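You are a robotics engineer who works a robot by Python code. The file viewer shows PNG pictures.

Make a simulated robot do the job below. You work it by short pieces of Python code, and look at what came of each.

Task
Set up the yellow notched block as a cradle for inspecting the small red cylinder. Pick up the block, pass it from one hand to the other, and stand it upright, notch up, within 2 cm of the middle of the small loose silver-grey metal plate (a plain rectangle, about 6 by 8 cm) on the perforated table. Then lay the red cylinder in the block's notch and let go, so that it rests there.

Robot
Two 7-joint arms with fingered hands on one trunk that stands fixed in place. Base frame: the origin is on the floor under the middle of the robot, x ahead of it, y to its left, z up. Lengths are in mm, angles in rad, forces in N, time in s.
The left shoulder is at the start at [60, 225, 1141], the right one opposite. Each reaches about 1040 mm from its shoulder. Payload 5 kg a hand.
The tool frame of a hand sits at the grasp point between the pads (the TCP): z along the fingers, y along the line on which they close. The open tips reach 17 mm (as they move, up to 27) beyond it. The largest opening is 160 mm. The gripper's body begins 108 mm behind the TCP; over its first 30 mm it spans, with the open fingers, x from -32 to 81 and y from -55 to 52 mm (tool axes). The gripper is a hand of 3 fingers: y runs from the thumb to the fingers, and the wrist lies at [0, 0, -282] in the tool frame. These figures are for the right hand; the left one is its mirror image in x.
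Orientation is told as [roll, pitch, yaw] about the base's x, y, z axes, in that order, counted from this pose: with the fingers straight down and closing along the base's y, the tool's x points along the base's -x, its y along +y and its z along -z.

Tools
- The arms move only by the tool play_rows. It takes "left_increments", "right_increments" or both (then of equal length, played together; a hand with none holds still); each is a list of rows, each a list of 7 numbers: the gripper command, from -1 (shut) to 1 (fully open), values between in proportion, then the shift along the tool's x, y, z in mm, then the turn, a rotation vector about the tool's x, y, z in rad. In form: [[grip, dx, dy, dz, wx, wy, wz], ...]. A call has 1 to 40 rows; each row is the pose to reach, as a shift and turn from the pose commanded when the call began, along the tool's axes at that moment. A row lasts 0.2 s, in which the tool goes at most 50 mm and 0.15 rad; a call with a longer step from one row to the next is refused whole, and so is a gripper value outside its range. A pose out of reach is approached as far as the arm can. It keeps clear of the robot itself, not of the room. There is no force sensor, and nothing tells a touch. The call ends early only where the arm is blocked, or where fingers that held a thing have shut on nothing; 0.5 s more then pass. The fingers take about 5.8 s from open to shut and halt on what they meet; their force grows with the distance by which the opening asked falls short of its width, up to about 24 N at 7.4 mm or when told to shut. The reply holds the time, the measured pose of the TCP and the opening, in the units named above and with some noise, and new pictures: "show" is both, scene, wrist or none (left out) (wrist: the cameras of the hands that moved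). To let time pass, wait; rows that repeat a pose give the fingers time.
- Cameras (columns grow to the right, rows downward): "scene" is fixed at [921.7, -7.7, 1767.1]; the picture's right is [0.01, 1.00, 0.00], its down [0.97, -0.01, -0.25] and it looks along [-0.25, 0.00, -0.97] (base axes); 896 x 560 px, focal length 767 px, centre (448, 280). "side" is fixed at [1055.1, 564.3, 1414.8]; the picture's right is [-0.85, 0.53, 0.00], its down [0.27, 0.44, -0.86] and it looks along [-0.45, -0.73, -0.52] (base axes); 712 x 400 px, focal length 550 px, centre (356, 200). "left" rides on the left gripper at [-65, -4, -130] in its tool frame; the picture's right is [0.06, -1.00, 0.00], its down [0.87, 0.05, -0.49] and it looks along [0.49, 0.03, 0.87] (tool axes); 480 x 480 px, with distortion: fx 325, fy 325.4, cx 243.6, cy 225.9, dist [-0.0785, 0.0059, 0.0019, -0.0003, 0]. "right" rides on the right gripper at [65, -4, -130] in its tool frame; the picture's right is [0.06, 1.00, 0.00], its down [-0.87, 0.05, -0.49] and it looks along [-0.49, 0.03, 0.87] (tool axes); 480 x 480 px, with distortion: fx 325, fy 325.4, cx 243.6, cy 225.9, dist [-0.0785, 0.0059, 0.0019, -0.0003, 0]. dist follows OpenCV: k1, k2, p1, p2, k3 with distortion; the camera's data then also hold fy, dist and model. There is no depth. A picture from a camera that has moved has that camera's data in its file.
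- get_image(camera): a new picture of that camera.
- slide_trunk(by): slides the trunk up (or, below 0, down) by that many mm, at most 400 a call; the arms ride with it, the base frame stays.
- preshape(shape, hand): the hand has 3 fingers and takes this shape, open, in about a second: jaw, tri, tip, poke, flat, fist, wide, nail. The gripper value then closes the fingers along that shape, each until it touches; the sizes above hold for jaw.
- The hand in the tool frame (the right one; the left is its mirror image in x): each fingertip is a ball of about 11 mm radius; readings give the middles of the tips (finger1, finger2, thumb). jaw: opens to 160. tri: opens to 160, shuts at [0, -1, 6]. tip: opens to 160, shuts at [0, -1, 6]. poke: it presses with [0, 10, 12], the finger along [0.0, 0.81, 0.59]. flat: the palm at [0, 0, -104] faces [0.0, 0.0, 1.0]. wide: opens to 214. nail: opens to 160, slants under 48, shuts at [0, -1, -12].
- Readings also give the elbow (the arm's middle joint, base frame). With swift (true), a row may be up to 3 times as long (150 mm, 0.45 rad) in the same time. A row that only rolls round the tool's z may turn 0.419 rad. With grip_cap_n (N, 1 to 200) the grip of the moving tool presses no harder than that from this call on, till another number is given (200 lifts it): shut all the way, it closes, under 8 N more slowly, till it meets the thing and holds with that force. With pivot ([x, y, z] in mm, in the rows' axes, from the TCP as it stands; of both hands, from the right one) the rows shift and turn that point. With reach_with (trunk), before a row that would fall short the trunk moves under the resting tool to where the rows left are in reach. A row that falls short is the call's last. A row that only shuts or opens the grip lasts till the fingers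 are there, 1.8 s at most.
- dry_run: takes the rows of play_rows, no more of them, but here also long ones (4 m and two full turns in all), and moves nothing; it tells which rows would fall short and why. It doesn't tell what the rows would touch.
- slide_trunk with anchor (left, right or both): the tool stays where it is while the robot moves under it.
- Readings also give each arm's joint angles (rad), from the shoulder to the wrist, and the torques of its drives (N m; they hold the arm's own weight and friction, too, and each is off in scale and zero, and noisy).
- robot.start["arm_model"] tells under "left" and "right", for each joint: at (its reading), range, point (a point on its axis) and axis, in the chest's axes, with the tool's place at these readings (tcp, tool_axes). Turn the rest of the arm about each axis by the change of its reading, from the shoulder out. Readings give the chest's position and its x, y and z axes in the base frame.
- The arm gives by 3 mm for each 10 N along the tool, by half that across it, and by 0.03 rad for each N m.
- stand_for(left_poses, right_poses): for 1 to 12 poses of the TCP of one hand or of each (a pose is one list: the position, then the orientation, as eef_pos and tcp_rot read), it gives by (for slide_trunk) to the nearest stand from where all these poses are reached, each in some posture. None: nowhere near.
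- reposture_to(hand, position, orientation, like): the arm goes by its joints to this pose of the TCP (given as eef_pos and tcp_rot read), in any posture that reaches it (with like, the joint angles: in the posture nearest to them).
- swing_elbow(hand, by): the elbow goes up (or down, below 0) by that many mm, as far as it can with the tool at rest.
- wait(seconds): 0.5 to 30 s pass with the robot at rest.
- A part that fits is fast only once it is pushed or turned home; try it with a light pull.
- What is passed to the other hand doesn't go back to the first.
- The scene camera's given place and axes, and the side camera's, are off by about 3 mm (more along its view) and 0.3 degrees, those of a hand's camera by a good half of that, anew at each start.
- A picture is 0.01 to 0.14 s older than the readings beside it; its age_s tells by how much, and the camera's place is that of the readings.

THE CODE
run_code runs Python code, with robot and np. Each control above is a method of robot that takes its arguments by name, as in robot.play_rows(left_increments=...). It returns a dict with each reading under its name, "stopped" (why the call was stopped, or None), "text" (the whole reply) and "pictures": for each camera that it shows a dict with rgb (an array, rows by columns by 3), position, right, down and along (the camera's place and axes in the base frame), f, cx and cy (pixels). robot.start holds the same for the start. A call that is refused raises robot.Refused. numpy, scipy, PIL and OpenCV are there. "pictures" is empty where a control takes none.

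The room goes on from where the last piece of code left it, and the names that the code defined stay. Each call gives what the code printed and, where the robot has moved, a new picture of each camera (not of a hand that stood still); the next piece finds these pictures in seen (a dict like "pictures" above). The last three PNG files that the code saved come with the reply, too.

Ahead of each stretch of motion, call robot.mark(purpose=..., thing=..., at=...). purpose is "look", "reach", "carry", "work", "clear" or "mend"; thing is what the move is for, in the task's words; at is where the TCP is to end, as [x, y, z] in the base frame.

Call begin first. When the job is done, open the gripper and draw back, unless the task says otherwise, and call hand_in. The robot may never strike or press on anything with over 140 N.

Request:
begin()

```text
The code runs in /workdir/runs/start0.
time_s: 0.0
left_eef_pos: [646.8, 245.3, 1139.5]
left_tcp_rot: [-0.002, 0.001, 0.0]
left_finger_gap: 160.0
left_shape: jaw
left_fingertips: [[-15.2, 90.9, 5.7], [15.3, 91.2, 6.5], [-0.9, -91.9, 5.5]]
left_joint angles: [-0.166, 0.545, -0.059, 1.29, -0.81, 1.625, 1.276]
left_joint torques: [-7.76, -20.18, 3.53, -9.43, 0.04, -0.04, 0.0]
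left_elbow: [300.6, 302.7, 1458.9]
right_eef_pos: [618.4, -263.8, 1127.8]
right_tcp_rot: [0.001, 0.001, 0.001]
right_finger_gap: 159.9
right_shape: jaw
right_fingertips: [[14.8, 90.1, 7.0], [-15.4, 90.0, 6.9], [-0.2, -91.7, 4.5]]
right_joint angles: [-0.216, 0.468, -0.173, 1.438, -0.726, 1.517, -1.866]
right_joint torques: [-6.67, -19.57, 2.45, -8.85, 0.24, 0.07, 0.15]
right_elbow: [271.9, -308.4, 1473.7]
trunk travel left (down, up): [-529.0, 61.0]
chest position: [-0.6, -0.1, 1140.9]
chest axes: [[1.0, -0.0002, -0.0001], [0.0002, 1.0, 0.0], [0.0001, 0.0, 1.0]]
at 0 s; pictures: scene, right, left, side
```

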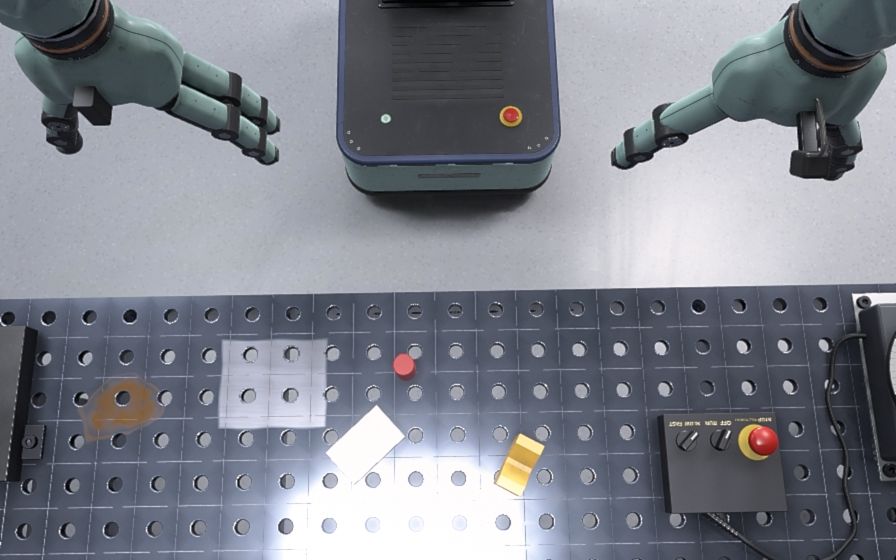

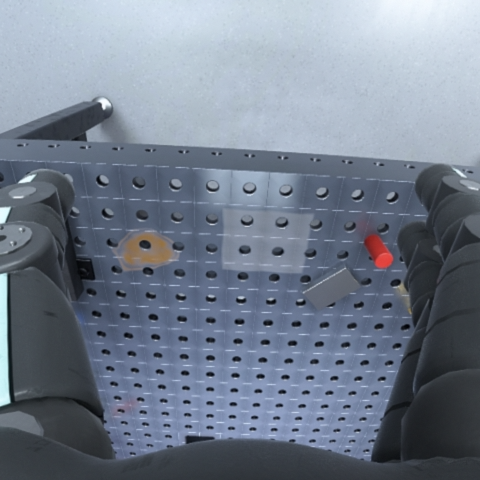

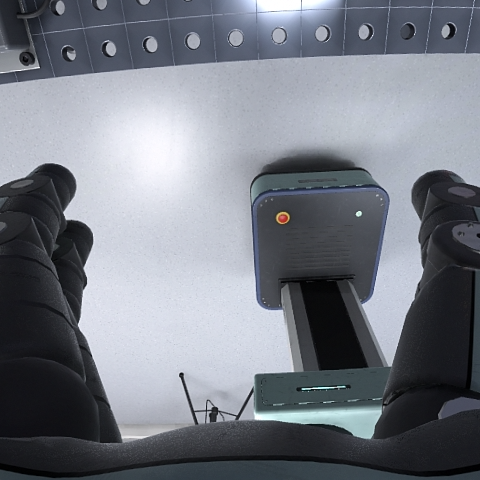

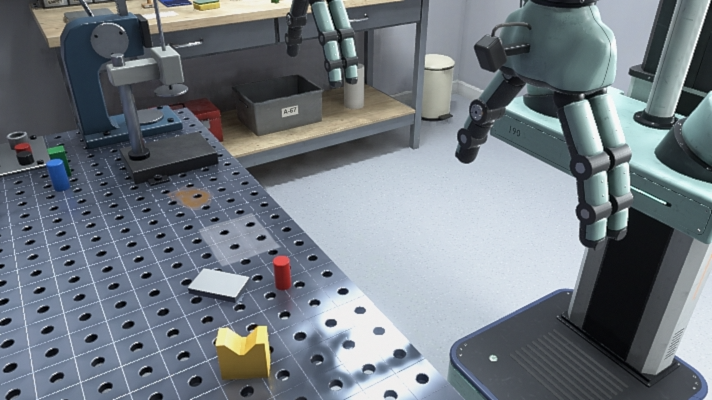

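```python
import numpy as np, cv2
from PIL import Image
S=robot.start
print(S.keys())
print(S['arm_model'])
for k,p in S['pictures'].items():
    print(k,{a:(b if a!='rgb' else b.shape) for a,b in p.items()})
def crop(p,x0,y0,x1,y1,s,name):
    im=p['rgb'][y0:y1,x0:x1]
    im=cv2.resize(im,None,fx=s,fy=s,interpolation=cv2.INTER_CUBIC)
    Image.fromarray(im).save(name)
P=S['pictures']
crop(P['scene'],310,330,570,520,4,'a.png')
crop(P['side'],170,235,320,395,6,'b.png')
crop(P['right'],290,210,430,330,6,'c.png')
```

```text
dict_keys(['stopped', 'text', 'time_s', 'left_eef_pos', 'left_tcp_rot', 'left_finger_gap', 'left_shape', 'left_fingertips', 'left_joint angles', 'left_joint torques', 'left_elbow', 'right_eef_pos', 'right_tcp_rot', 'right_finger_gap', 'right_shape', 'right_fingertips', 'right_joint angles', 'right_joint torques', 'right_elbow', 'trunk travel left (down, up)', 'chest position', 'chest axes', 'pictures', 'arm_model'])
{'left': {'at': [-0.16581, 0.54524, -0.05899, 1.28997, -0.81053, 1.62525, 1.27618], 'range': [[-2.25147, 2.25147], [-1.46608, 2.05949], [-2.56563, 2.56563], [0.03491, 2.56563], [-2.86234, 2.86234], [-2.86234, 2.86234], [-3.00197, 3.00197]], 'point': [[59.9, 166.3, -160.3], [59.9, 224.8, 0.1], [121.5, 250.5, 100.4], [298.4, 300.4, 316.7], [416.9, 290.0, 329.1], [647.6, 245.3, 278.8], [647.6, 245.3, 208.8]], 'axis': [[-0.0001, 0.3429, 0.9394], [0.165, 0.9265, -0.3382], [-0.5115, -0.2128, -0.8326], [0.115, 0.9432, -0.3117], [-0.96, 0.1862, 0.2092], [-0.2513, 0.8287, 0.5002], [-0.0002, 0.0, 1.0]], 'slides': [False, False, False, False, False, False, False], 'tcp': [647.6, 245.3, -2.9], 'tool_axes': [[-1.0, 0.0003, -0.0002], [0.0003, 1.0, 0.0001], [0.0002, 0.0, -1.0]]}, 'right': {'at': [-0.2159, 0.46705, -0.17349, 1.43867, -0.72623, 1.51599, -1.86506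], 'range': [[-2.25147, 2.25147], [-1.46608, 2.05949], [-2.56563, 2.56563], [0.03491, 2.56563], [-2.86234, 2.86234], [-2.86234, 2.86234], [-3.00197, 3.00197]], 'point': [[59.9, -166.3, -160.3], [59.9, -224.8, 0.1], [112.9, -250.8, 105.2], [271.4, -304.8, 334.4], [390.7, -298.0, 337.2], [618.1, -264.2, 267.2], [618.1, -264.2, 197.2]], 'axis': [[0.0001, 0.3429, -0.9394], [-0.2143, 0.9176, 0.3349], [0.4397, -0.2156, 0.8719], [-0.0605, 0.9615, 0.2682], [0.9463, 0.1408, -0.2912], [0.2514, 0.8287, -0.5001], [0.0, 0.0001, -1.0]], 'slides': [False, False, False, False, False, False, False], 'tcp': [618.1, -264.2, -14.6], 'tool_axes': [[-1.0, 0.0002, 0.0], [0.0002, 1.0, 0.0], [0.0, 0.0001, -1.0]]}}
scene {'position': array([ 921.7,   -7.7, 1767.1]), 'right': array([0.0141, 0.9999, 0.    ]), 'down': array([ 0.9671, -0.0137, -0.2542]), 'along': array([-0.2542,  0.0036, -0.9672]), 'f': 767.3, 'cx': 448.0, 'cy': 280.0, 'age_s': 0.142, 'rgb': (560, 896, 3)}
right {'position': array([ 553.8, -267.4, 1256.5]), 'right': array([-0.062 ,  0.9981,  0.0011]), 'down': array([0.8696, 0.0535, 0.4909]), 'along': array([ 0.4899,  0.0313, -0.8712]), 'f': 325.0, 'cx': 243.6, 'cy': 225.9, 'fy': 325.4, 'dist': array([-0.0785,  0.0059,  0.0019, -0.0003,  0.    ]), 'model': 'radial', 'age_s': 0.124, 'rgb': (480, 480, 3)}
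left {'position': array([ 713.3,  240.5, 1268.5]), 'right': array([-6.150e-02, -9.981e-01,  8.000e-04]), 'down': array([-0.8691,  0.0538,  0.4917]), 'along': array([-0.4909,  0.0296, -0.8707]), 'f': 325.0, 'cx': 243.6, 'cy': 225.9, 'fy': 325.4, 'dist': array([-0.0785,  0.0059,  0.0019, -0.0003,  0.    ]), 'model': 'radial', 'age_s': 0.118, 'rgb': (480, 480, 3)}
side {'position': array([1055.1,  564.3, 1414.8]), 'right': array([-0.8477,  0.5304,  0.    ]), 'down': array([ 0.2739,  0.4378, -0.8563]), 'along': array([-0.4542, -0.726 , -0.5164]), 'f': 549.5, 'cx': 356.0, 'cy': 200.0, 'age_s': 0.125, 'rgb': (400, 712, 3)}
at 0 s; pictures: a.png, b.png, c.png
```

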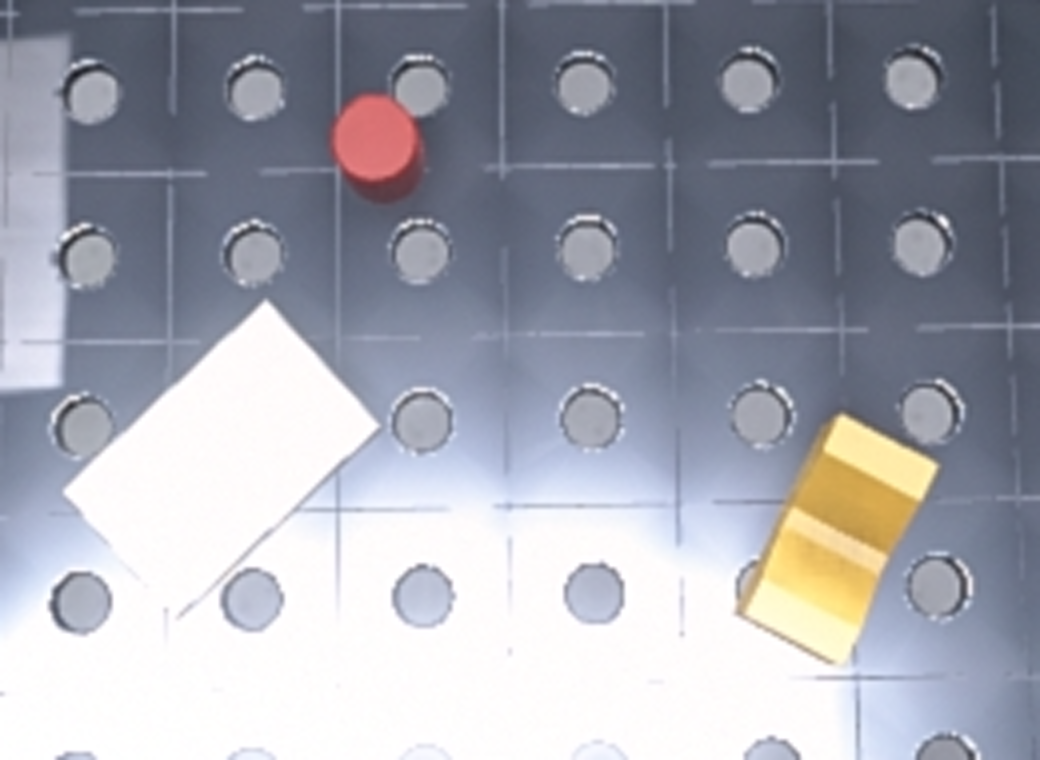

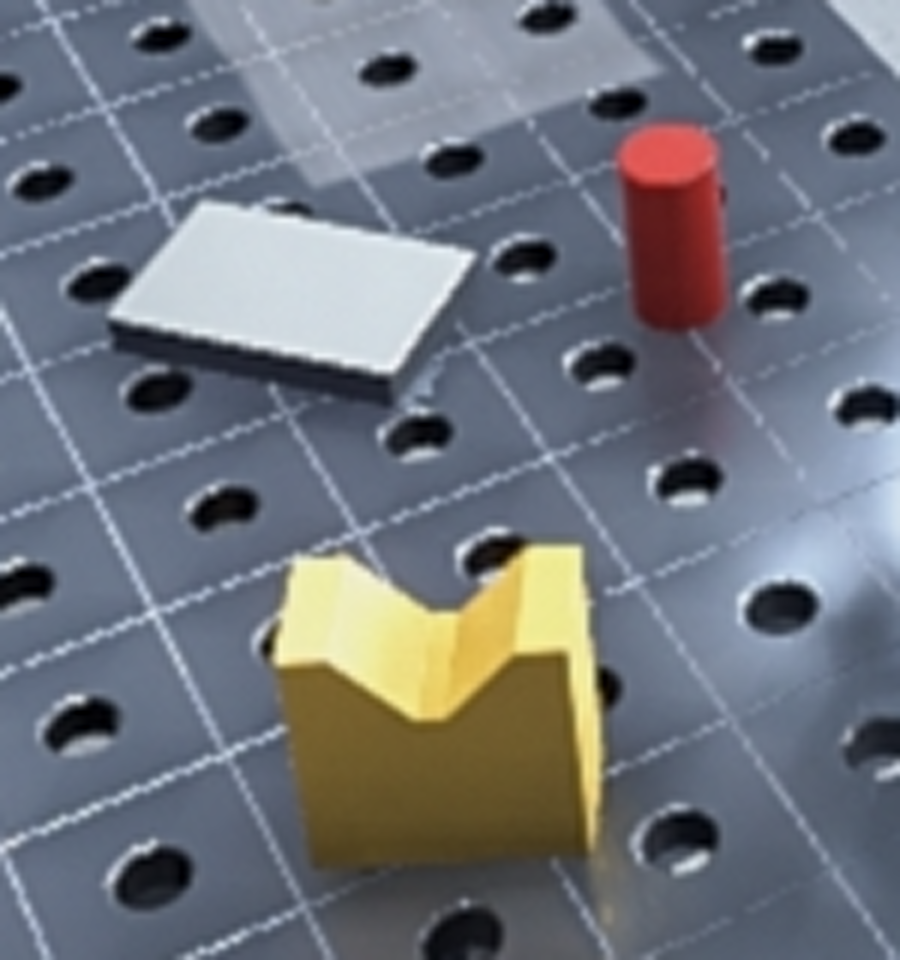

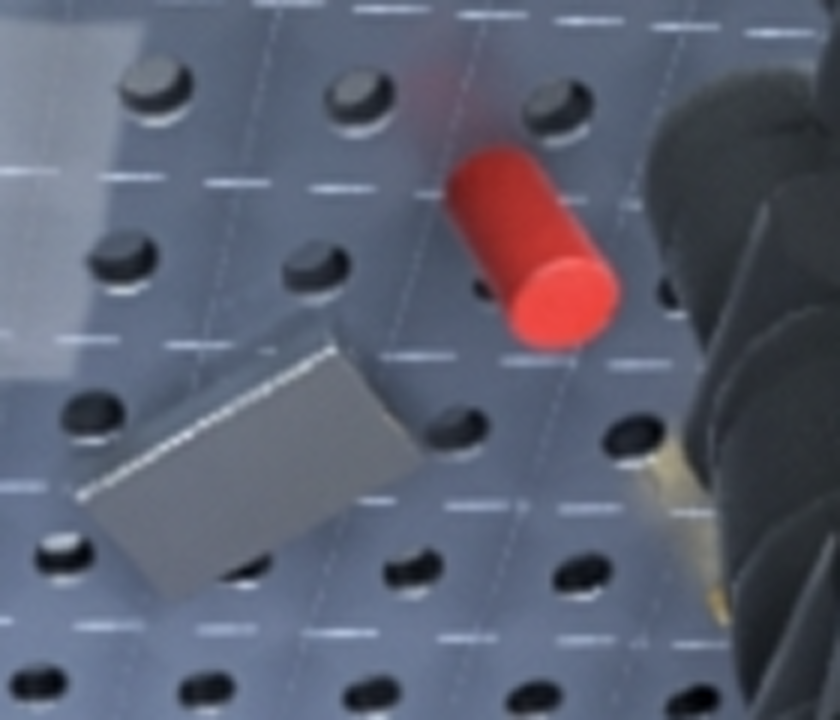

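```python
def ray(p,u,v):
    fy=p.get('fy',p['f'])
    if 'dist' in p:
        K=np.array([[p['f'],0,p['cx']],[0,fy,p['cy']],[0,0,1]])
        x,y=cv2.undistortPoints(np.array([[[u,v]]],float),K,np.array(p['dist']))[0,0]
    else:
        x,y=(u-p['cx'])/p['f'],(v-p['cy'])/fy
    d=p['right']*x+p['down']*y+p['along']
    return np.array(p['position']),d/np.linalg.norm(d)
def proj(p,X):
    X=np.atleast_2d(X)-p['position']
    c=np.stack([X@p['right'],X@p['down'],X@p['along']],1)
    fy=p.get('fy',p['f'])
    K=np.array([[p['f'],0,p['cx']],[0,fy,p['cy']],[0,0,1]])
    d=np.array(p['dist']) if 'dist' in p else np.zeros(5)
    return cv2.projectPoints(c,np.zeros(3),np.zeros(3),K,d)[0][:,0]
def tri(obs):
    A=np.zeros((3,3));b=np.zeros(3);rs=[ray(*o) for o in obs]
    for o,d in rs:
        M=np.eye(3)-np.outer(d,d);A+=M;b+=M@o
    X=np.linalg.solve(A,b)
    return X,[round(float(np.linalg.norm(np.cross(X-o,d))),1) for o,d in rs]
def onz(p,u,v,z):
    o,d=ray(p,u,v);return o+d*(z-o[2])/d[2]
np.set_printoptions(precision=2,suppress=True,linewidth=160)
sc=lambda u,v:(P['scene'],310+u/4,330+v/4)
si=lambda u,v:(P['side'],170+u/6,235+v/6)
ri=lambda u,v:(P['right'],290+u/6,210+v/6)
pts={
'cyltop':[sc(376,139),si(668,154),ri(565,302)],
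'plA':[sc(266,299),si(477,254),ri(334,347)],
'plB':[sc(381,427),si(393,375),ri(427,457)],
'plC':[sc(176,619),si(108,316),ri(170,604)],
'plD':[sc(63,491),si(203,201),ri(77,497)],
'b1':[sc(842,413),si(582,547)],
'b2':[sc(939,465),si(567,652)],
'b3':[sc(843,664),si(274,665)],
'b4':[sc(742,613),si(294,558)],
'n1':[sc(823,447),si(526,547)],
'n2':[sc(922,502),si(513,653)],
}
for k,o in pts.items():
    print(k,*tri(o), tri(o[:2])[0])
```

```text
cyltop [795.01 -59.52 903.49] [4.3, 3.4, 2.3] [796.61 -56.12 908.93]
plA [836.45 -93.5  866.25] [4.6, 3.3, 2.3] [837.43 -90.04 871.12]
plB [872.5  -60.29 865.18] [4.3, 3.8, 2.5] [873.88 -56.59 871.64]
plC [ 925.74 -118.84  866.2 ] [4.9, 3.8, 2.8] [ 926.53 -114.21  872.78]
plD [ 889.61 -151.16  866.48] [4.3, 4.1, 2.4] [ 890.88 -147.02  872.62]
b1 [875.28  70.76 919.52] [3.4, 3.4] [875.28  70.76 919.52]
b2 [889.75  96.41 919.14] [3.7, 3.7] [889.75  96.41 919.14]
b3 [941.34  68.62 919.36] [3.9, 3.9] [941.34  68.62 919.36]
b4 [927.66  42.15 919.8 ] [3.7, 3.7] [927.66  42.15 919.8 ]
n1 [884.85  65.12 920.  ] [4.0, 4.0] [884.85  65.12 920.  ]
n2 [899.39  91.37 919.68] [3.7, 3.7] [899.39  91.37 919.68]
at 0 s; pictures: none, as the robot has not moved
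```

```python
def rectify(p,z,x0,x1,y0,y1,s=2):
    xs=x0+(np.arange(int((x1-x0)*s))+.5)/s; ys=y0+(np.arange(int((y1-y0)*s))+.5)/s
    Y,X=np.meshgrid(ys,xs)
    uv=proj(p,np.stack([X.ravel(),Y.ravel(),np.full(X.size,z)],1)).reshape(*X.shape,2).astype(np.float32)-0.5
    return cv2.remap(p['rgb'],uv[...,0],uv[...,1],cv2.INTER_CUBIC)
# average several pictures for less grain
def avg(cam,n=4):
    ps=[robot.get_image(camera=cam) for _ in range(n)]
    ps=[q['pictures'][cam] if 'pictures' in q else q for q in ps]
    p=dict(ps[0]); p['rgb']=np.mean([q['rgb'] for q in ps],0).astype(np.uint8)
    for k in ['position','right','down','along']:
        p[k]=np.mean([q[k] for q in ps],0)
    return p
A0={c:avg(c) for c in ['scene','side','left','right']}
for c in ['scene','side','right']:
    Image.fromarray(rectify(A0[c],857,680,1060,-420,280,1.6)).save(c+'.png')
    print(A0[c]['position'],A0[c]['along'])
```

```text
[ 921.7   -7.7 1767.1] [-0.25  0.   -0.97]
[1055.1  564.3 1414.8] [-0.45 -0.73 -0.52]
[ 553.8 -267.4 1256.5] [ 0.49  0.03 -0.87]
at 0 s; pictures: scene.png, side.png, right.png
```

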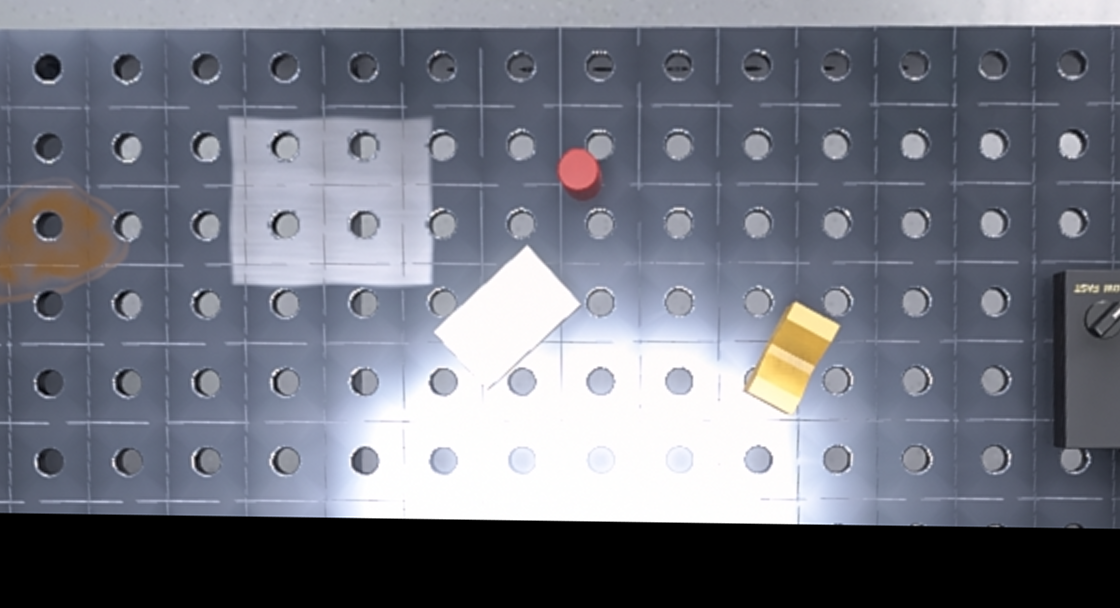

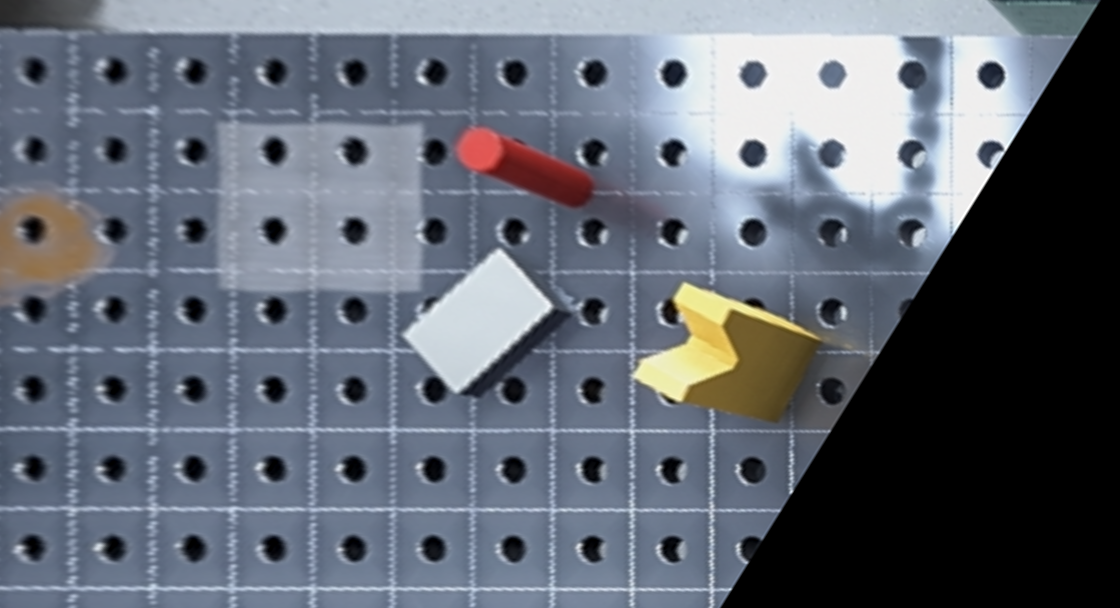

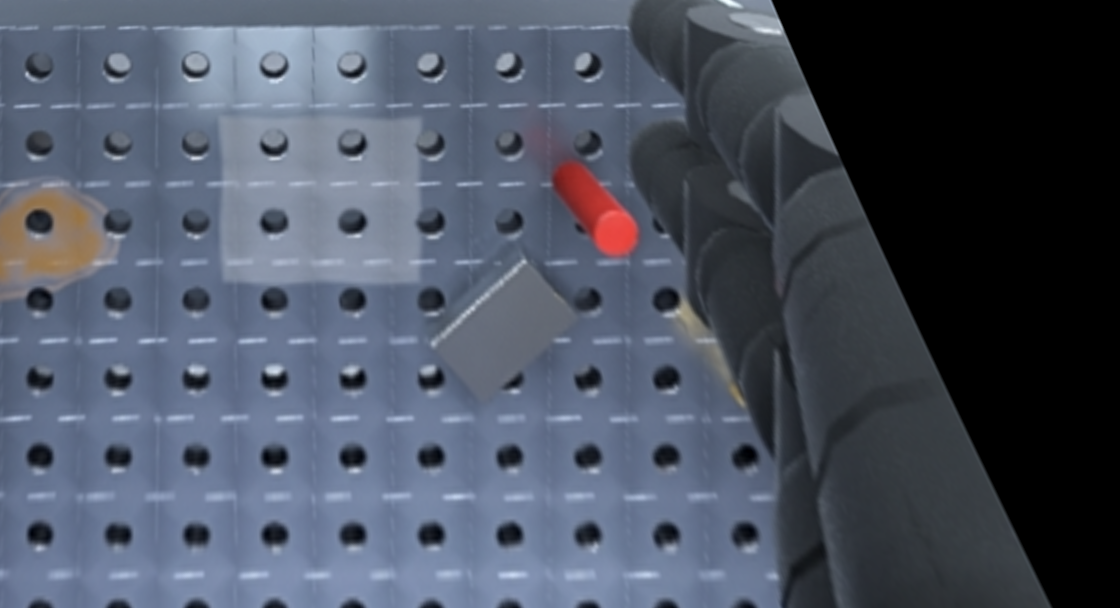

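```python
from scipy.optimize import least_squares
from scipy.spatial.transform import Rotation as Rot
from scipy.ndimage import map_coordinates, gaussian_filter
def findhole(p,z,x,y,R=8.3,win=5):
    s=4;h=20
    im=rectify(p,z,x-h,x+h,y-h,y+h,s).astype(float).mean(2)
    im=gaussian_filter(im,1.5)
    gx,gy=np.gradient(im)
    th=np.linspace(0,2*np.pi,48,endpoint=False)
    d=np.arange(-win,win+.01,.25)
    DX,DY=np.meshgrid(d,d,indexing='ij')
    a=(DX[...,None]+R*np.cos(th)+h)*s-.5;b=(DY[...,None]+R*np.sin(th)+h)*s-.5
    g=map_coordinates(gx,[a,b],order=1)*np.cos(th)+map_coordinates(gy,[a,b],order=1)*np.sin(th)
    sc_=np.sqrt(np.abs(g)).mean(2)
    i=np.unravel_index(sc_.argmax(),sc_.shape)
    return x+DX[i],y+DY[i],sc_[i]
Image.fromarray(rectify(A0['left'],857,680,860,-100,600,1.6)).save('left.png')
init={'scene':(67.5,48,78.77,-0.25),'side':(70.5,34,79.8,0.25),'right':(65,39,78.45,0)}
use={'scene':[(i,j) for i in range(6) for j in range(14) if (i,j) not in [(1,7),(3,5),(3,6),(4,9),(3,13),(4,13),(5,13)]],
'side':[(i,j) for i in range(7) for j in range(13) if (i,j) not in [(1,5),(1,6),(3,5),(3,6),(4,5),(3,8),(3,9),(4,8),(4,9)] and j<=[12,11,11,10,10,9,8][i]],
'right':[(i,j) for i in range(7) for j in range(9) if (i,j) not in [(0,8),(1,8),(2,8),(2,7),(3,6),(4,6),(3,7)]]}
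H={}
for c in init:
    r0,c0,pp,sl=init[c];H[c]=[]
    im=rectify(A0[c],857,680,1060,-420,280,1.6).copy()
    for i,j in use[c]:
        x=680+(r0+i*pp+sl*j)/1.6;y=-420+(c0+j*pp)/1.6
        x,y,s_=findhole(A0[c],857,x,y,win=2.5)
        H[c].append((i,j,*proj(A0[c],[x,y,857])[0]))
        cv2.circle(im,(int(((y+420)*1.6-.5)*16),int(((x-680)*1.6-.5)*16)),int(8.3*1.6*16),(0,255,0),1,cv2.LINE_AA,4)
    if c!='scene':Image.fromarray(im).save(c+'.png')
```

```text
at 0 s; pictures: left.png, side.png, right.png
```

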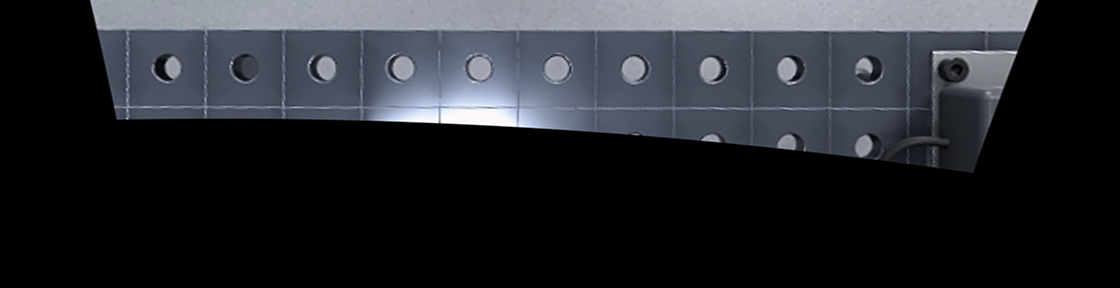

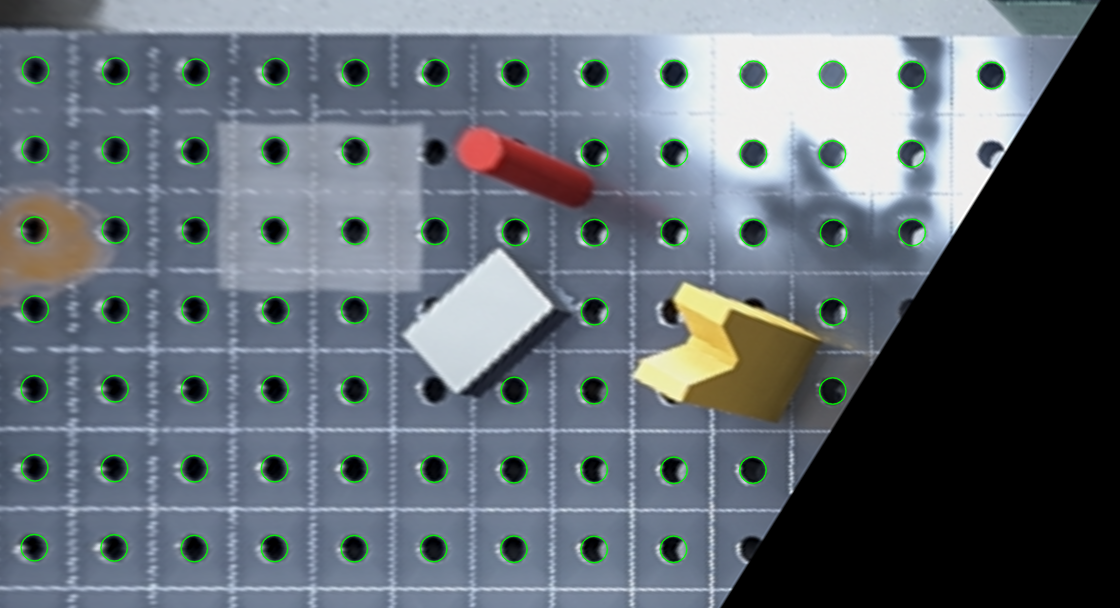

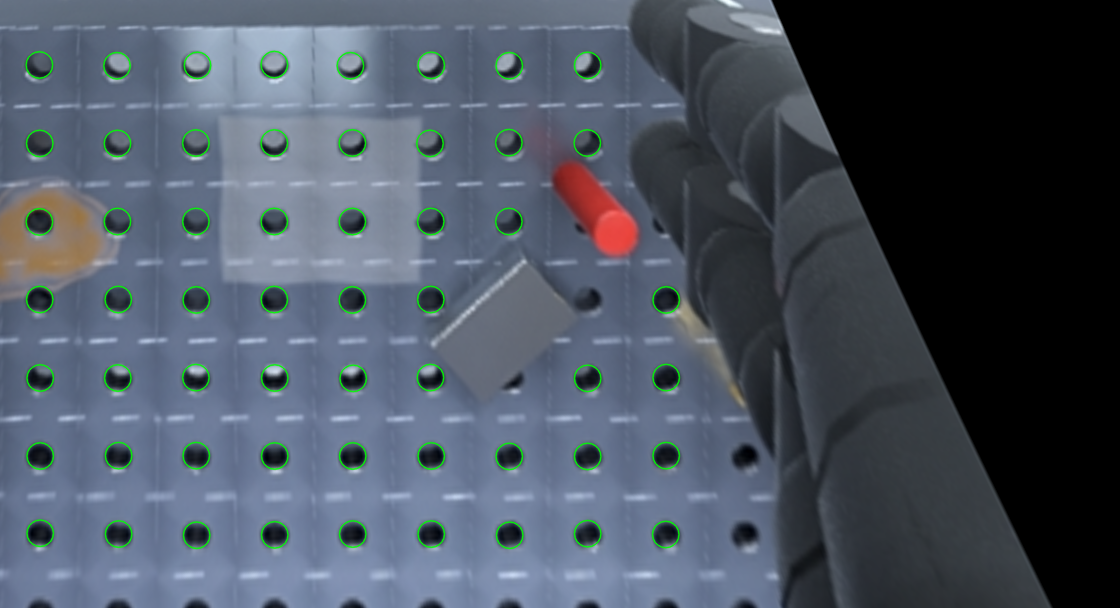

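```python
H['left']=[]
for k in range(10):
    x,y,s_=findhole(A0['left'],857,680+(67+k*.3)/1.6,-100+(166.5+k*78)/1.6,win=2.5)
    H['left'].append((0,8+k,*proj(A0['left'],[x,y,857])[0]))
def adj(p,d):
    q=dict(p);R=Rot.from_rotvec(d[3:]).as_matrix()
    q['position']=p['position']+d[:3]
    for k in ['right','down','along']:q[k]=R@p[k]
    return q
cams=['scene','side','right','left']
name=lambda p:[c for c in cams if P[c] is p][0]
def res(x,fixp=None):
    gx,gy,gz,ga,pp=x[:5];r=[]
    Q={}
    for n,c in enumerate(cams):
        d=x[5+6*n:11+6*n];q=adj(A0[c],d);Q[c]=q
        h=np.array(H[c])
        X=np.stack([gx+pp*(h[:,0]*np.cos(ga)-h[:,1]*np.sin(ga)),gy+pp*(h[:,0]*np.sin(ga)+h[:,1]*np.cos(ga)),np.full(len(h),gz)],1)
        r+=list(((proj(q,X)-h[:,2:])/0.6).ravel())
        k=1 if n<2 else .6
        r+=[d[:3]@q['right']/(3*k),d[:3]@q['down']/(3*k),d[:3]@q['along']/(5*k)]+list(d[3:]/(0.0052*k))
    for k,o in pts.items():
        oo=[(Q[name(a[0])],a[1],a[2]) for a in o]
        X,_=tri(oo)
        for a in oo:r+=list((proj(a[0],X)[0]-a[1:])/.6)
    if fixp:r.append((pp-fixp)/.01)
    return np.array(r)
for fp in [None,50]:
    x0=np.r_[722,-395,852,0,50,np.zeros(24)]
    sol=least_squares(res,x0,args=(fp,),x_scale=np.r_[1,1,1,.001,.1,np.tile([1,1,1,.001,.001,.001],4)],diff_step=None)
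    print(sol.cost,sol.x[:5],sol.x[3]);print(sol.x[5:].reshape(4,6)*[1,1,1,57.3,57.3,57.3])
    print('sd',np.sqrt(np.diag(np.linalg.inv(sol.jac.T@sol.jac)))[:5])
    D={c:sol.x[5+6*n:11+6*n] for n,c in enumerate(cams)}
    Q={c:adj(A0[c],D[c]) for c in cams}
    M={}
    for k,o in pts.items():
        M[k],e=tri([(Q[name(a[0])],a[1],a[2]) for a in o]);print(k,M[k],e)
```

```text
68.05409044798833 [ 723.38 -397.48  850.08   -0.     49.7 ] -0.0007902657302844433
[[ 2.9  -3.57  1.68 -0.08 -0.07 -0.2 ]
 [-3.13 -1.13 -2.49  0.24 -0.06  0.11]
 [-0.14  0.65 -0.37 -0.06 -0.02 -0.1 ]
 [ 0.57  0.43  1.48 -0.02 -0.01  0.12]]
sd [1.6  2.07 2.3  0.   0.19]
cyltop [796.16 -60.4  899.87] [0.1, 0.1, 0.1]
plA [837.74 -94.64 862.34] [0.6, 0.5, 0.7]
plB [873.88 -61.41 861.44] [0.6, 0.4, 0.4]
plC [ 927.28 -120.37  862.28] [0.5, 0.2, 0.6]
plD [ 891.06 -152.75  862.37] [0.2, 0.3, 0.4]
b1 [875.85  67.9  911.92] [0.1, 0.1]
b2 [890.47  93.76 911.75] [0.4, 0.4]
b3 [942.38  65.4  911.49] [0.4, 0.4]
b4 [928.55  38.69 911.75] [0.3, 0.3]
n1 [885.47  62.14 912.31] [0.7, 0.7]
n2 [900.17  88.62 912.2 ] [0.3, 0.3]
69.30881821294669 [ 723.6  -400.04  847.46   -0.     50.  ] -0.0007359848285527022
[[ 3.95 -3.68  4.68 -0.09 -0.1  -0.2 ]
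 [-1.1   2.14 -1.6   0.24 -0.07  0.12]
 [-0.89 -0.77 -0.36 -0.09 -0.   -0.11]
 [ 0.65  1.32  1.45  0.04 -0.01  0.13]]
sd [1.6  1.29 1.6  0.   0.01]
cyltop [796.8  -60.87 897.58] [0.1, 0.1, 0.1]
plA [838.63 -95.34 859.8 ] [0.6, 0.5, 0.7]
plB [874.99 -61.91 858.88] [0.6, 0.4, 0.5]
plC [ 928.72 -121.23  859.73] [0.5, 0.2, 0.6]
plD [ 892.28 -153.8   859.83] [0.2, 0.3, 0.4]
b1 [876.95  68.2  909.7 ] [0.1, 0.1]
b2 [891.66  94.21 909.53] [0.4, 0.4]
b3 [943.89  65.68 909.28] [0.5, 0.5]
b4 [929.98  38.82 909.54] [0.4, 0.4]
n1 [886.63  62.41 910.1 ] [0.7, 0.7]
n2 [901.42  89.04 909.99] [0.3, 0.3]
at 0 s; pictures: none, as the robot has not moved
```

```python
GRID=sol.x[:5].copy()
crop(A0['side'],440,0,660,260,4,'a.png')
crop(A0['scene'],590,0,896,200,4,'b.png')
crop(A0['side'],0,80,360,400,3,'c.png')
sq=lambda u,v:(Q['scene'],310+u/4,330+v/4)
sq2=lambda u,v:(Q['side'],170+u/6,235+v/6)
for o in [[sq(887,556),sq2(447,719)],[sq(880,573),sq2(416,720)],[sq(792,506),sq2(458,612)],[sq(783,522),sq2(429,613)],[sq(862,630),sq2(328,662)]]:
    print(*tri(o))
# block's bottom corners on its front face
def onplane(p,u,v,X0,n):
    o,d=ray(p,u,v);return o+d*((X0-o)@n)/(d@n)
tdir=np.array([np.cos(np.radians(61.2)),np.sin(np.radians(61.2)),0])
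for uv in [(313,869),(590,856),(447,719),(416,720),(513,653),(328,662),(274,665),(567,652)]:
    print(uv,onplane(*sq2(*uv),M['b2'],tdir))
print(np.linalg.norm(onz(*sq(332,139),897.6)-onz(*sq(420,139),897.6)),np.linalg.norm(onz(*sq2(617,156),897.6)-onz(*sq2(719,152),897.6)))
```

```text
[915.01  80.89 890.99] [0.1, 0.1]
[920.17  78.52 891.68] [0.5, 0.5]
[901.37  54.76 892.12] [0.3, 0.3]
[906.24  51.95 892.21] [0.9, 0.9]
[934.73  71.23 909.88] [0.1, 0.1]
(313, 869) [943.99  65.45 847.91]
(590, 856) [892.24  93.9  848.31]
(447, 719) [915.07  81.35 891.46]
(416, 720) [920.66  78.27 891.53]
(513, 653) [901.63  88.73 909.73]
(328, 662) [934.64  70.58 909.24]
(274, 665) [944.26  65.3  908.99]
(567, 652) [892.    94.03 909.41]
25.1813663118571 25.814576628765195
at 0 s; pictures: a.png, b.png, c.png
```

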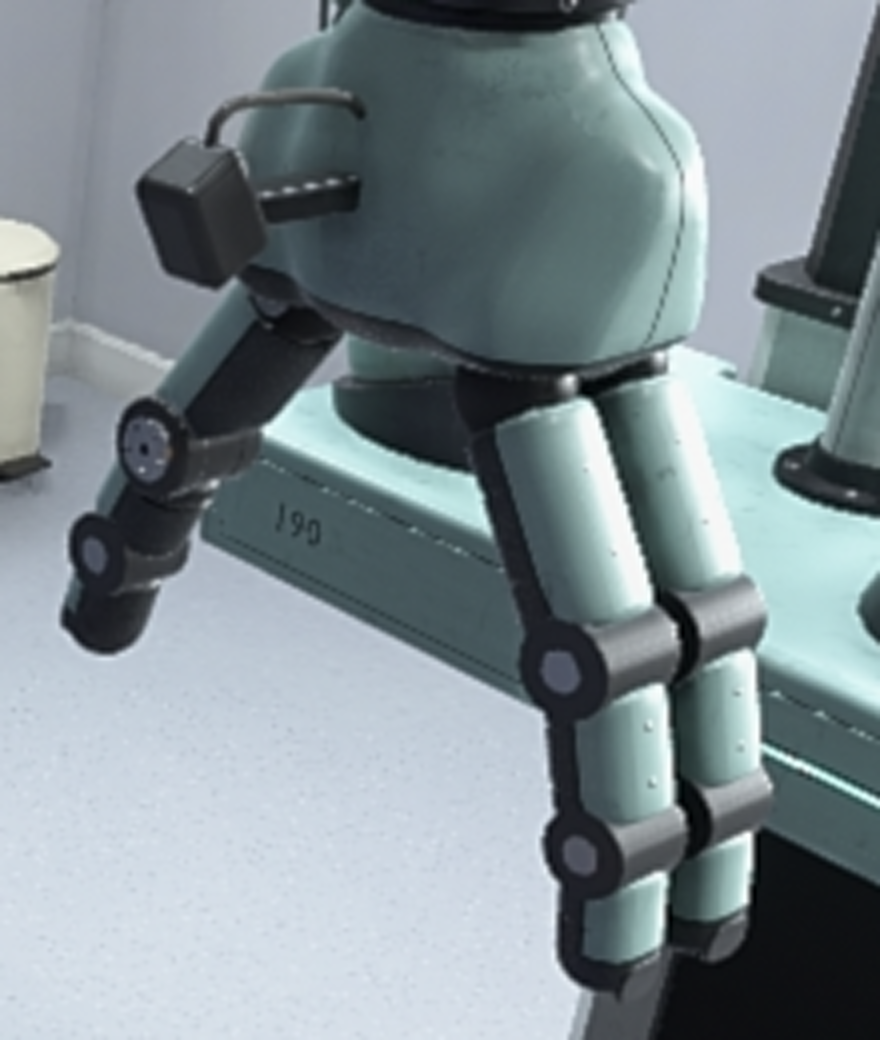

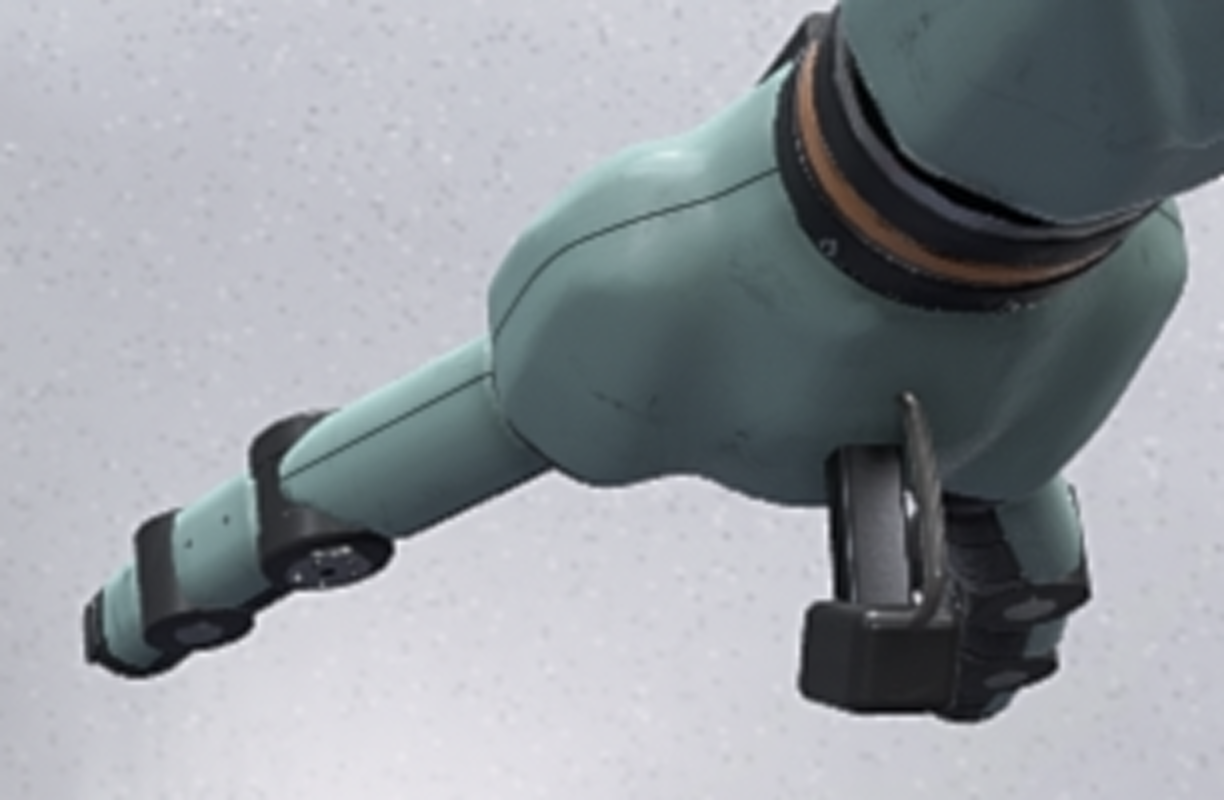

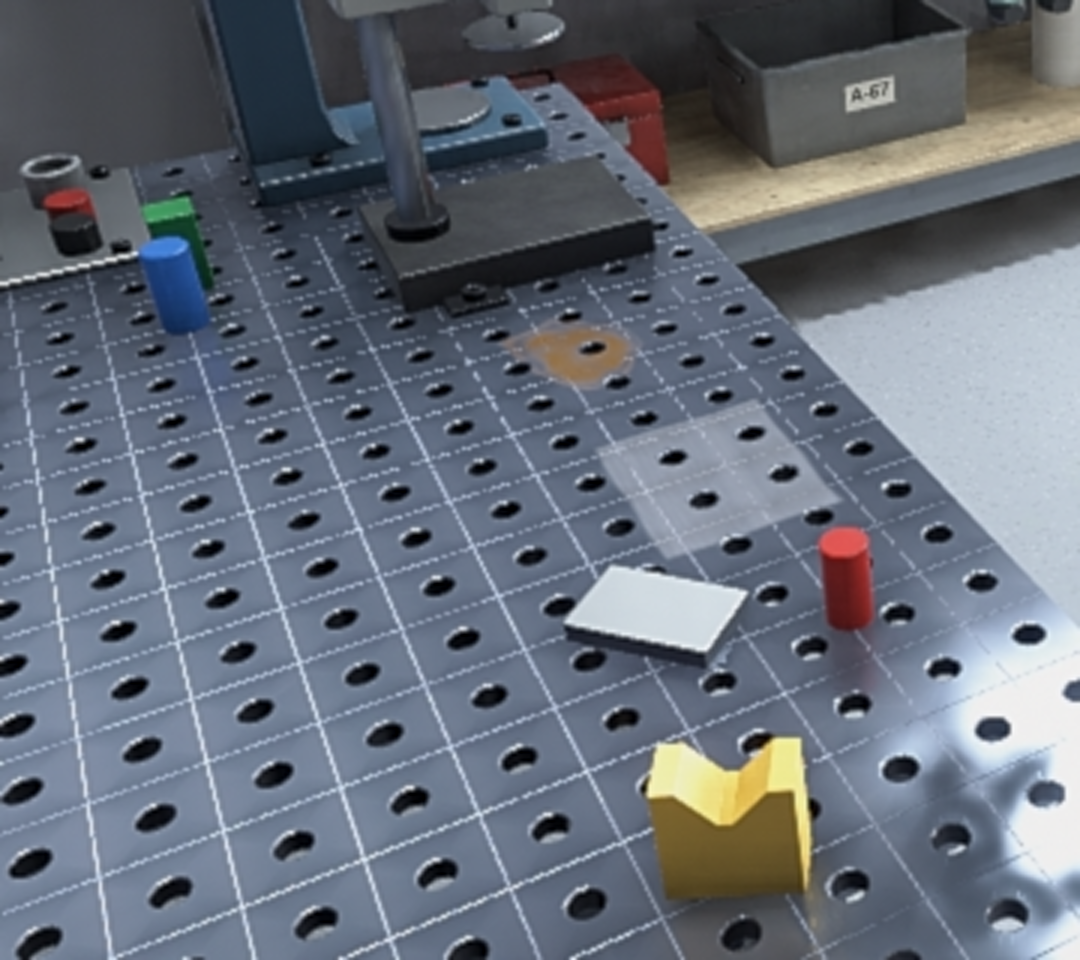

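```python
R0=np.diag([-1.,1,-1])
def rpy2R(r):return Rot.from_euler('xyz',r).as_matrix()@R0
def R2rpy(R):return Rot.from_matrix(R@R0.T).as_euler('xyz')
def pose(r,h):return np.array(r[h+'_eef_pos'],float),rpy2R(r[h+'_tcp_rot'])
pL,RL=pose(S,'left')
for a,b in [((145,448),(326,568)),((94,555),(196,632)),((560,671),(1028,607)),((577,856),(1010,678))]:
    X,e=tri([(Q['side'],440+a[0]/4,a[1]/4),(Q['scene'],590+b[0]/4,b[1]/4)])
    print(RL.T@(X-pL),e)
AM=S['arm_model']
def fk(h,q,cz=1140.9):
    m=AM[h];R=np.eye(3);t=np.zeros(3);js=[]
    for i in range(7):
        a=np.array(m['axis'][i]);p=np.array(m['point'][i])
        js.append(R@p+t+[0,0,cz])
        Ri=Rot.from_rotvec(a/np.linalg.norm(a)*(q[i]-m['at'][i])).as_matrix()
        t=R@(p-Ri@p)+t;R=R@Ri
    return R@np.array(m['tcp'])+t+[0,0,cz],R@np.array(m['tool_axes']).T,np.array(js)
def ik(h,p,R,q0,cz=1140.9):
    rg=np.array(AM[h]['range'])
    def f(q):
        a,b,_=fk(h,q,cz);return np.r_[a-p,300*Rot.from_matrix(b@R.T).as_rotvec(),1.0*(q-q0)]
    s=least_squares(f,np.clip(q0,rg[:,0]+.01,rg[:,1]-.01),bounds=(rg[:,0],rg[:,1]))
    return s.x,np.linalg.norm(s.fun[:6])
for q4 in [0.035,.2,.4,.5,.6,.7,.8,1.0]:
    q=np.array(AM['right']['at']);q[3]=q4;j=fk('right',q)[2];print(q4,np.linalg.norm(j[5]-j[1]))
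def orient(az,dip,xup):
    # fingers point along azimuth az, dip below the horizontal (deg); tool x up (1) or down (-1)
    a,d=np.radians([az,dip]);z=np.array([np.cos(a)*np.cos(d),np.sin(a)*np.cos(d),-np.sin(d)])
    x=xup*np.array([np.cos(a)*np.sin(d),np.sin(a)*np.sin(d),np.cos(d)])
    return np.stack([x,np.cross(z,x),z],1)
print(orient(0,90,-1))
```

```text
[-14.5  -70.27 -53.16] [0.2, 0.2]
[-11.65 -87.43 -14.89] [0.3, 0.3]
[-26.33  71.03 -54.61] [0.3, 0.3]
[-26.47  86.14 -16.36] [0.8, 0.8]
0.035 756.3064338705985
0.2 759.069850818007
0.4 755.5256176475378
0.5 750.9290389446711
0.6 744.4634081599384
0.7 736.1450934476569
0.8 725.995164004906
1.0 700.3079683728331
[[-1. -0.  0.]
 [-0.  1.  0.]
 [-0.  0. -1.]]
at 0 s; pictures: none, as the robot has not moved
```

```python
def handpts(h,gap):
    # spheres (centre, radius) in the tool frame
    yt=gap/2+11
    mid=np.array([np.interp(gap,[0,30,60,80,160],[50,58,66,70,71]),np.interp(gap,[0,60,160],[-45,-50,-54])])
    dis=np.array([yt+np.interp(gap,[0,60,160],[9,6,-4]),-15])
    ch=[np.array([38,-104.]),mid,dis,np.array([yt,6.])];rr=[14,15,13,11];out=[]
    for x,s in [(15,1),(-15,1),(0,-1)]:
        for k in range(3):
            for f in np.linspace(0,1,9):
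                c=ch[k]*(1-f)+ch[k+1]*f;out.append([x,s*c[0],c[1],rr[k]*(1-f)+rr[k+1]*f+(1.5 if s<0 and k<2 else 0)])
    for y in [-25,0,25]:
        for z in [-130,-150]:out.append([0,y,z,36])
    for z in [-190,-220,-250,-282]:out.append([0,0,z,52])
    out.append([65 if h=='right' else -65,-4,-130,24])
    return np.array(out)
def world(h,gap,p,R):
    a=handpts(h,gap);return np.c_[a[:,:3]@R.T+p,a[:,3]]
def clear(a,b):
    return (np.linalg.norm(a[:,None,:3]-b[None,:,:3],axis=2)-a[:,None,3]-b[None,:,3]).min()
for dipL in [50,55,60]:
  for dipR in [25,30,35]:
    o=[]
    for uL,hL in [(0,35),(5,36),(8,38)]:
        Rl=orient(0,dipL,-1);Rr=orient(90,dipR,1)
        a=world('left',30,np.array([uL,0,hL])-6*Rl[:,2],Rl)
        a2=world('left',50,np.array([uL,0,hL])-6*Rl[:,2],Rl)
        b=world('right',60,np.array([0,0,28])-6*Rr[:,2],Rr)
        o+=[clear(a,b),clear(a2,b)]
    print(dipL,dipR,np.array(o))
BC=np.array([910.6,66.7,848.]);PL=np.array([883.7,-108.1,859.7]);CY=np.array([796.8,-60.9,848.])
cylS=np.array([[CY[0]+a,CY[1]+b,z,4] for z in np.arange(852,895,6) for a,b in 8.7*np.c_[np.cos(np.arange(12)*.5236),np.sin(np.arange(12)*.5236)]])
for al in [25,30,35,42]:
    print(al,[round(clear(cylS,world('right',80,PL+[0,0,28]-6*orient(al,d,1)[:,2],orient(al,d,1))),1) for d in [25,30,35]])
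qL=np.array(S['left_joint angles']);qR=np.array(S['right_joint angles'])
for dipL in [50,55,60]:
    Rl=orient(-28.8,dipL,-1);u=orient(-28.8,0,1)[:,2]
    print(dipL,*ik('left',BC+5*u+[0,0,36]-6*Rl[:,2],Rl,qL))
```

```text
50 25 [-4.69 -7.68 -0.86 -4.06  2.22 -1.19]
50 30 [ -9.16 -12.47  -4.93  -8.68  -2.12  -5.84]
50 35 [-13.39 -16.37  -9.38 -12.75  -6.61 -10.08]
55 25 [-0.89 -3.88  3.1  -0.21  5.88  2.84]
55 30 [-5.41 -9.03 -1.43 -4.92  1.32 -2.02]
55 35 [ -9.24 -12.67  -5.52  -8.73  -2.85  -5.86]
60 25 [ 3.05 -0.04  6.73  3.88  6.32  6.7 ]
60 30 [-1.82 -5.12  2.18 -1.13  5.11  1.61]
60 35 [-5.59 -8.88 -1.52 -4.87  1.36 -2.27]
25 [np.float64(-2.7), np.float64(1.8), np.float64(6.0)]
30 [np.float64(-2.2), np.float64(1.4), np.float64(5.0)]
35 [np.float64(-0.5), np.float64(2.5), np.float64(5.4)]
42 [np.float64(4.3), np.float64(5.9), np.float64(7.8)]
50 [ 0.05  1.2   0.28  1.02 -0.72  0.45  1.32] 0.007308443034324222
55 [ 0.01  1.24  0.26  0.89 -0.7   0.64  1.22] 0.005240372309639658
60 [-0.04  1.3   0.22  0.71 -0.69  0.85  1.11] 0.006805573931164696
at 0 s; pictures: none, as the robot has not moved
```

```python
def pairs(a,b):
    g=[slice(0,27),slice(27,54),slice(54,81),slice(81,None)]
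    return np.array([[clear(a[i],b[j]) for j in g] for i in g])
for dipL,dipR,uL,hL,hR,tR in [(58,22,7,37,28,0),(58,22,6,38,28,-1),(58,20,6,37,28,-2),(60,20,5,37,28,-2),(56,20,7,38,28,-2),(58,18,5,37,28,-2),(58,22,8,40,28,-2)]:
    Rl=orient(0,dipL,-1);Rr=orient(90,dipR,1)
    a=world('left',30,np.array([uL,0,hL])-6*Rl[:,2],Rl)
    a2=world('left',46,np.array([uL,0,hL])-6*Rl[:,2],Rl)
    b=world('right',60,np.array([0,tR,hR])-6*Rr[:,2],Rr)
    b2=world('right',84,np.array([0,tR,hR])-6*Rr[:,2],Rr)
    print(dipL,dipR,uL,hL,hR,tR,np.array([clear(a,b),clear(a2,b),clear(a,b2)]),pairs(a,b)[:3,:3].ravel())
for al in [42,45,48]:
    print(al,[round(clear(cylS,world('right',76,PL+[0,0,28]-8*orient(al,d,1)[:,2],orient(al,d,1))),1) for d in [18,20,22]])
# right arm along its whole way
from scipy.spatial.transform import Slerp
def chain(h,poses,q,n=10):
    for (p0,Ra),(p1,Rb) in zip(poses[:-1],poses[1:]):
        sl=Slerp([0,1],Rot.from_matrix([Ra,Rb]));w=0
        for f in np.linspace(0,1,n+1)[1:]:
            q,e=ik(h,p0+(p1-p0)*f,sl(f).as_matrix(),q);w=max(w,e)
        print(np.degrees(Rot.from_matrix(Rb@Ra.T).magnitude()).round(),q,round(w,2),'elbow',fk(h,q)[2][3],'wrist',fk(h,q)[2][5])
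    return q
pR,RR=pose(S,'right')
Rr=orient(45,20,1)
chain('right',[(pR,RR),(np.array([790,-130,1000.]),Rr),(np.array([860,-60,960.]),Rr),(PL+[0,0,28]-8*Rr[:,2],Rr),(CY+[0,0,30]-10*Rr[:,2],Rr)],qR)
```

```text
58 22 7 37 28 0 [ 7.62  7.83 11.21] [30.57 36.36 20.21  7.62 27.04 44.73 19.71 18.74 10.09]
58 22 6 38 28 -1 [ 9.14  8.28 11.64] [31.62 37.97 20.48  9.14 28.75 44.82 20.08 20.02 10.57]
58 20 6 37 28 -2 [10.06 10.54 13.91] [32.5  38.04 20.95 10.06 28.57 44.88 19.73 19.9  12.64]
60 20 5 37 28 -2 [10.53 11.5  14.77] [33.51 39.16 20.42 10.53 28.63 44.46 20.66 20.82 13.6 ]
56 20 7 38 28 -2 [ 9.72 10.16 13.57] [31.25 37.17 21.68  9.72 29.16 45.63 18.55 19.38 12.26]
58 18 5 37 28 -2 [11.09 12.32 15.51] [33.63 38.61 20.3  11.09 28.81 44.1  20.36 21.13 14.1 ]
58 22 8 40 28 -2 [ 8.8  11.2  14.49] [29.85 37.52 23.02  8.8  29.84 47.67 17.46 18.98 13.42]
42 [np.float64(4.5), np.float64(4.8), np.float64(5.2)]
45 [np.float64(7.8), np.float64(8.0), np.float64(8.2)]
48 [np.float64(10.8), np.float64(10.9), np.float64(11.1)]
143.0 [ 0.17  0.8  -0.03  1.72  1.57  0.82 -1.32] 0.01 elbow [ 369.48 -361.54 1360.92] wrist [ 602.77 -317.26 1096.39]
0.0 [ 0.07  1.02 -0.02  1.44  1.63  0.72 -1.23] 0.0 elbow [ 421.08 -310.92 1299.21] wrist [ 672.76 -247.25 1056.39]
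0.0 [ 0.17  1.16 -0.05  1.27  1.49  0.82 -1.19] 0.0 elbow [ 438.32 -328.94 1235.1 ] wrist [ 691.15 -300.67  986.82]
0.0 [ 0.16  1.06  0.    1.66  1.81  0.86 -1.64] 0.0 elbow [ 424.55 -334.48 1274.79] wrist [ 602.92 -254.8   977.8 ]
at 0 s; pictures: none, as the robot has not moved
```

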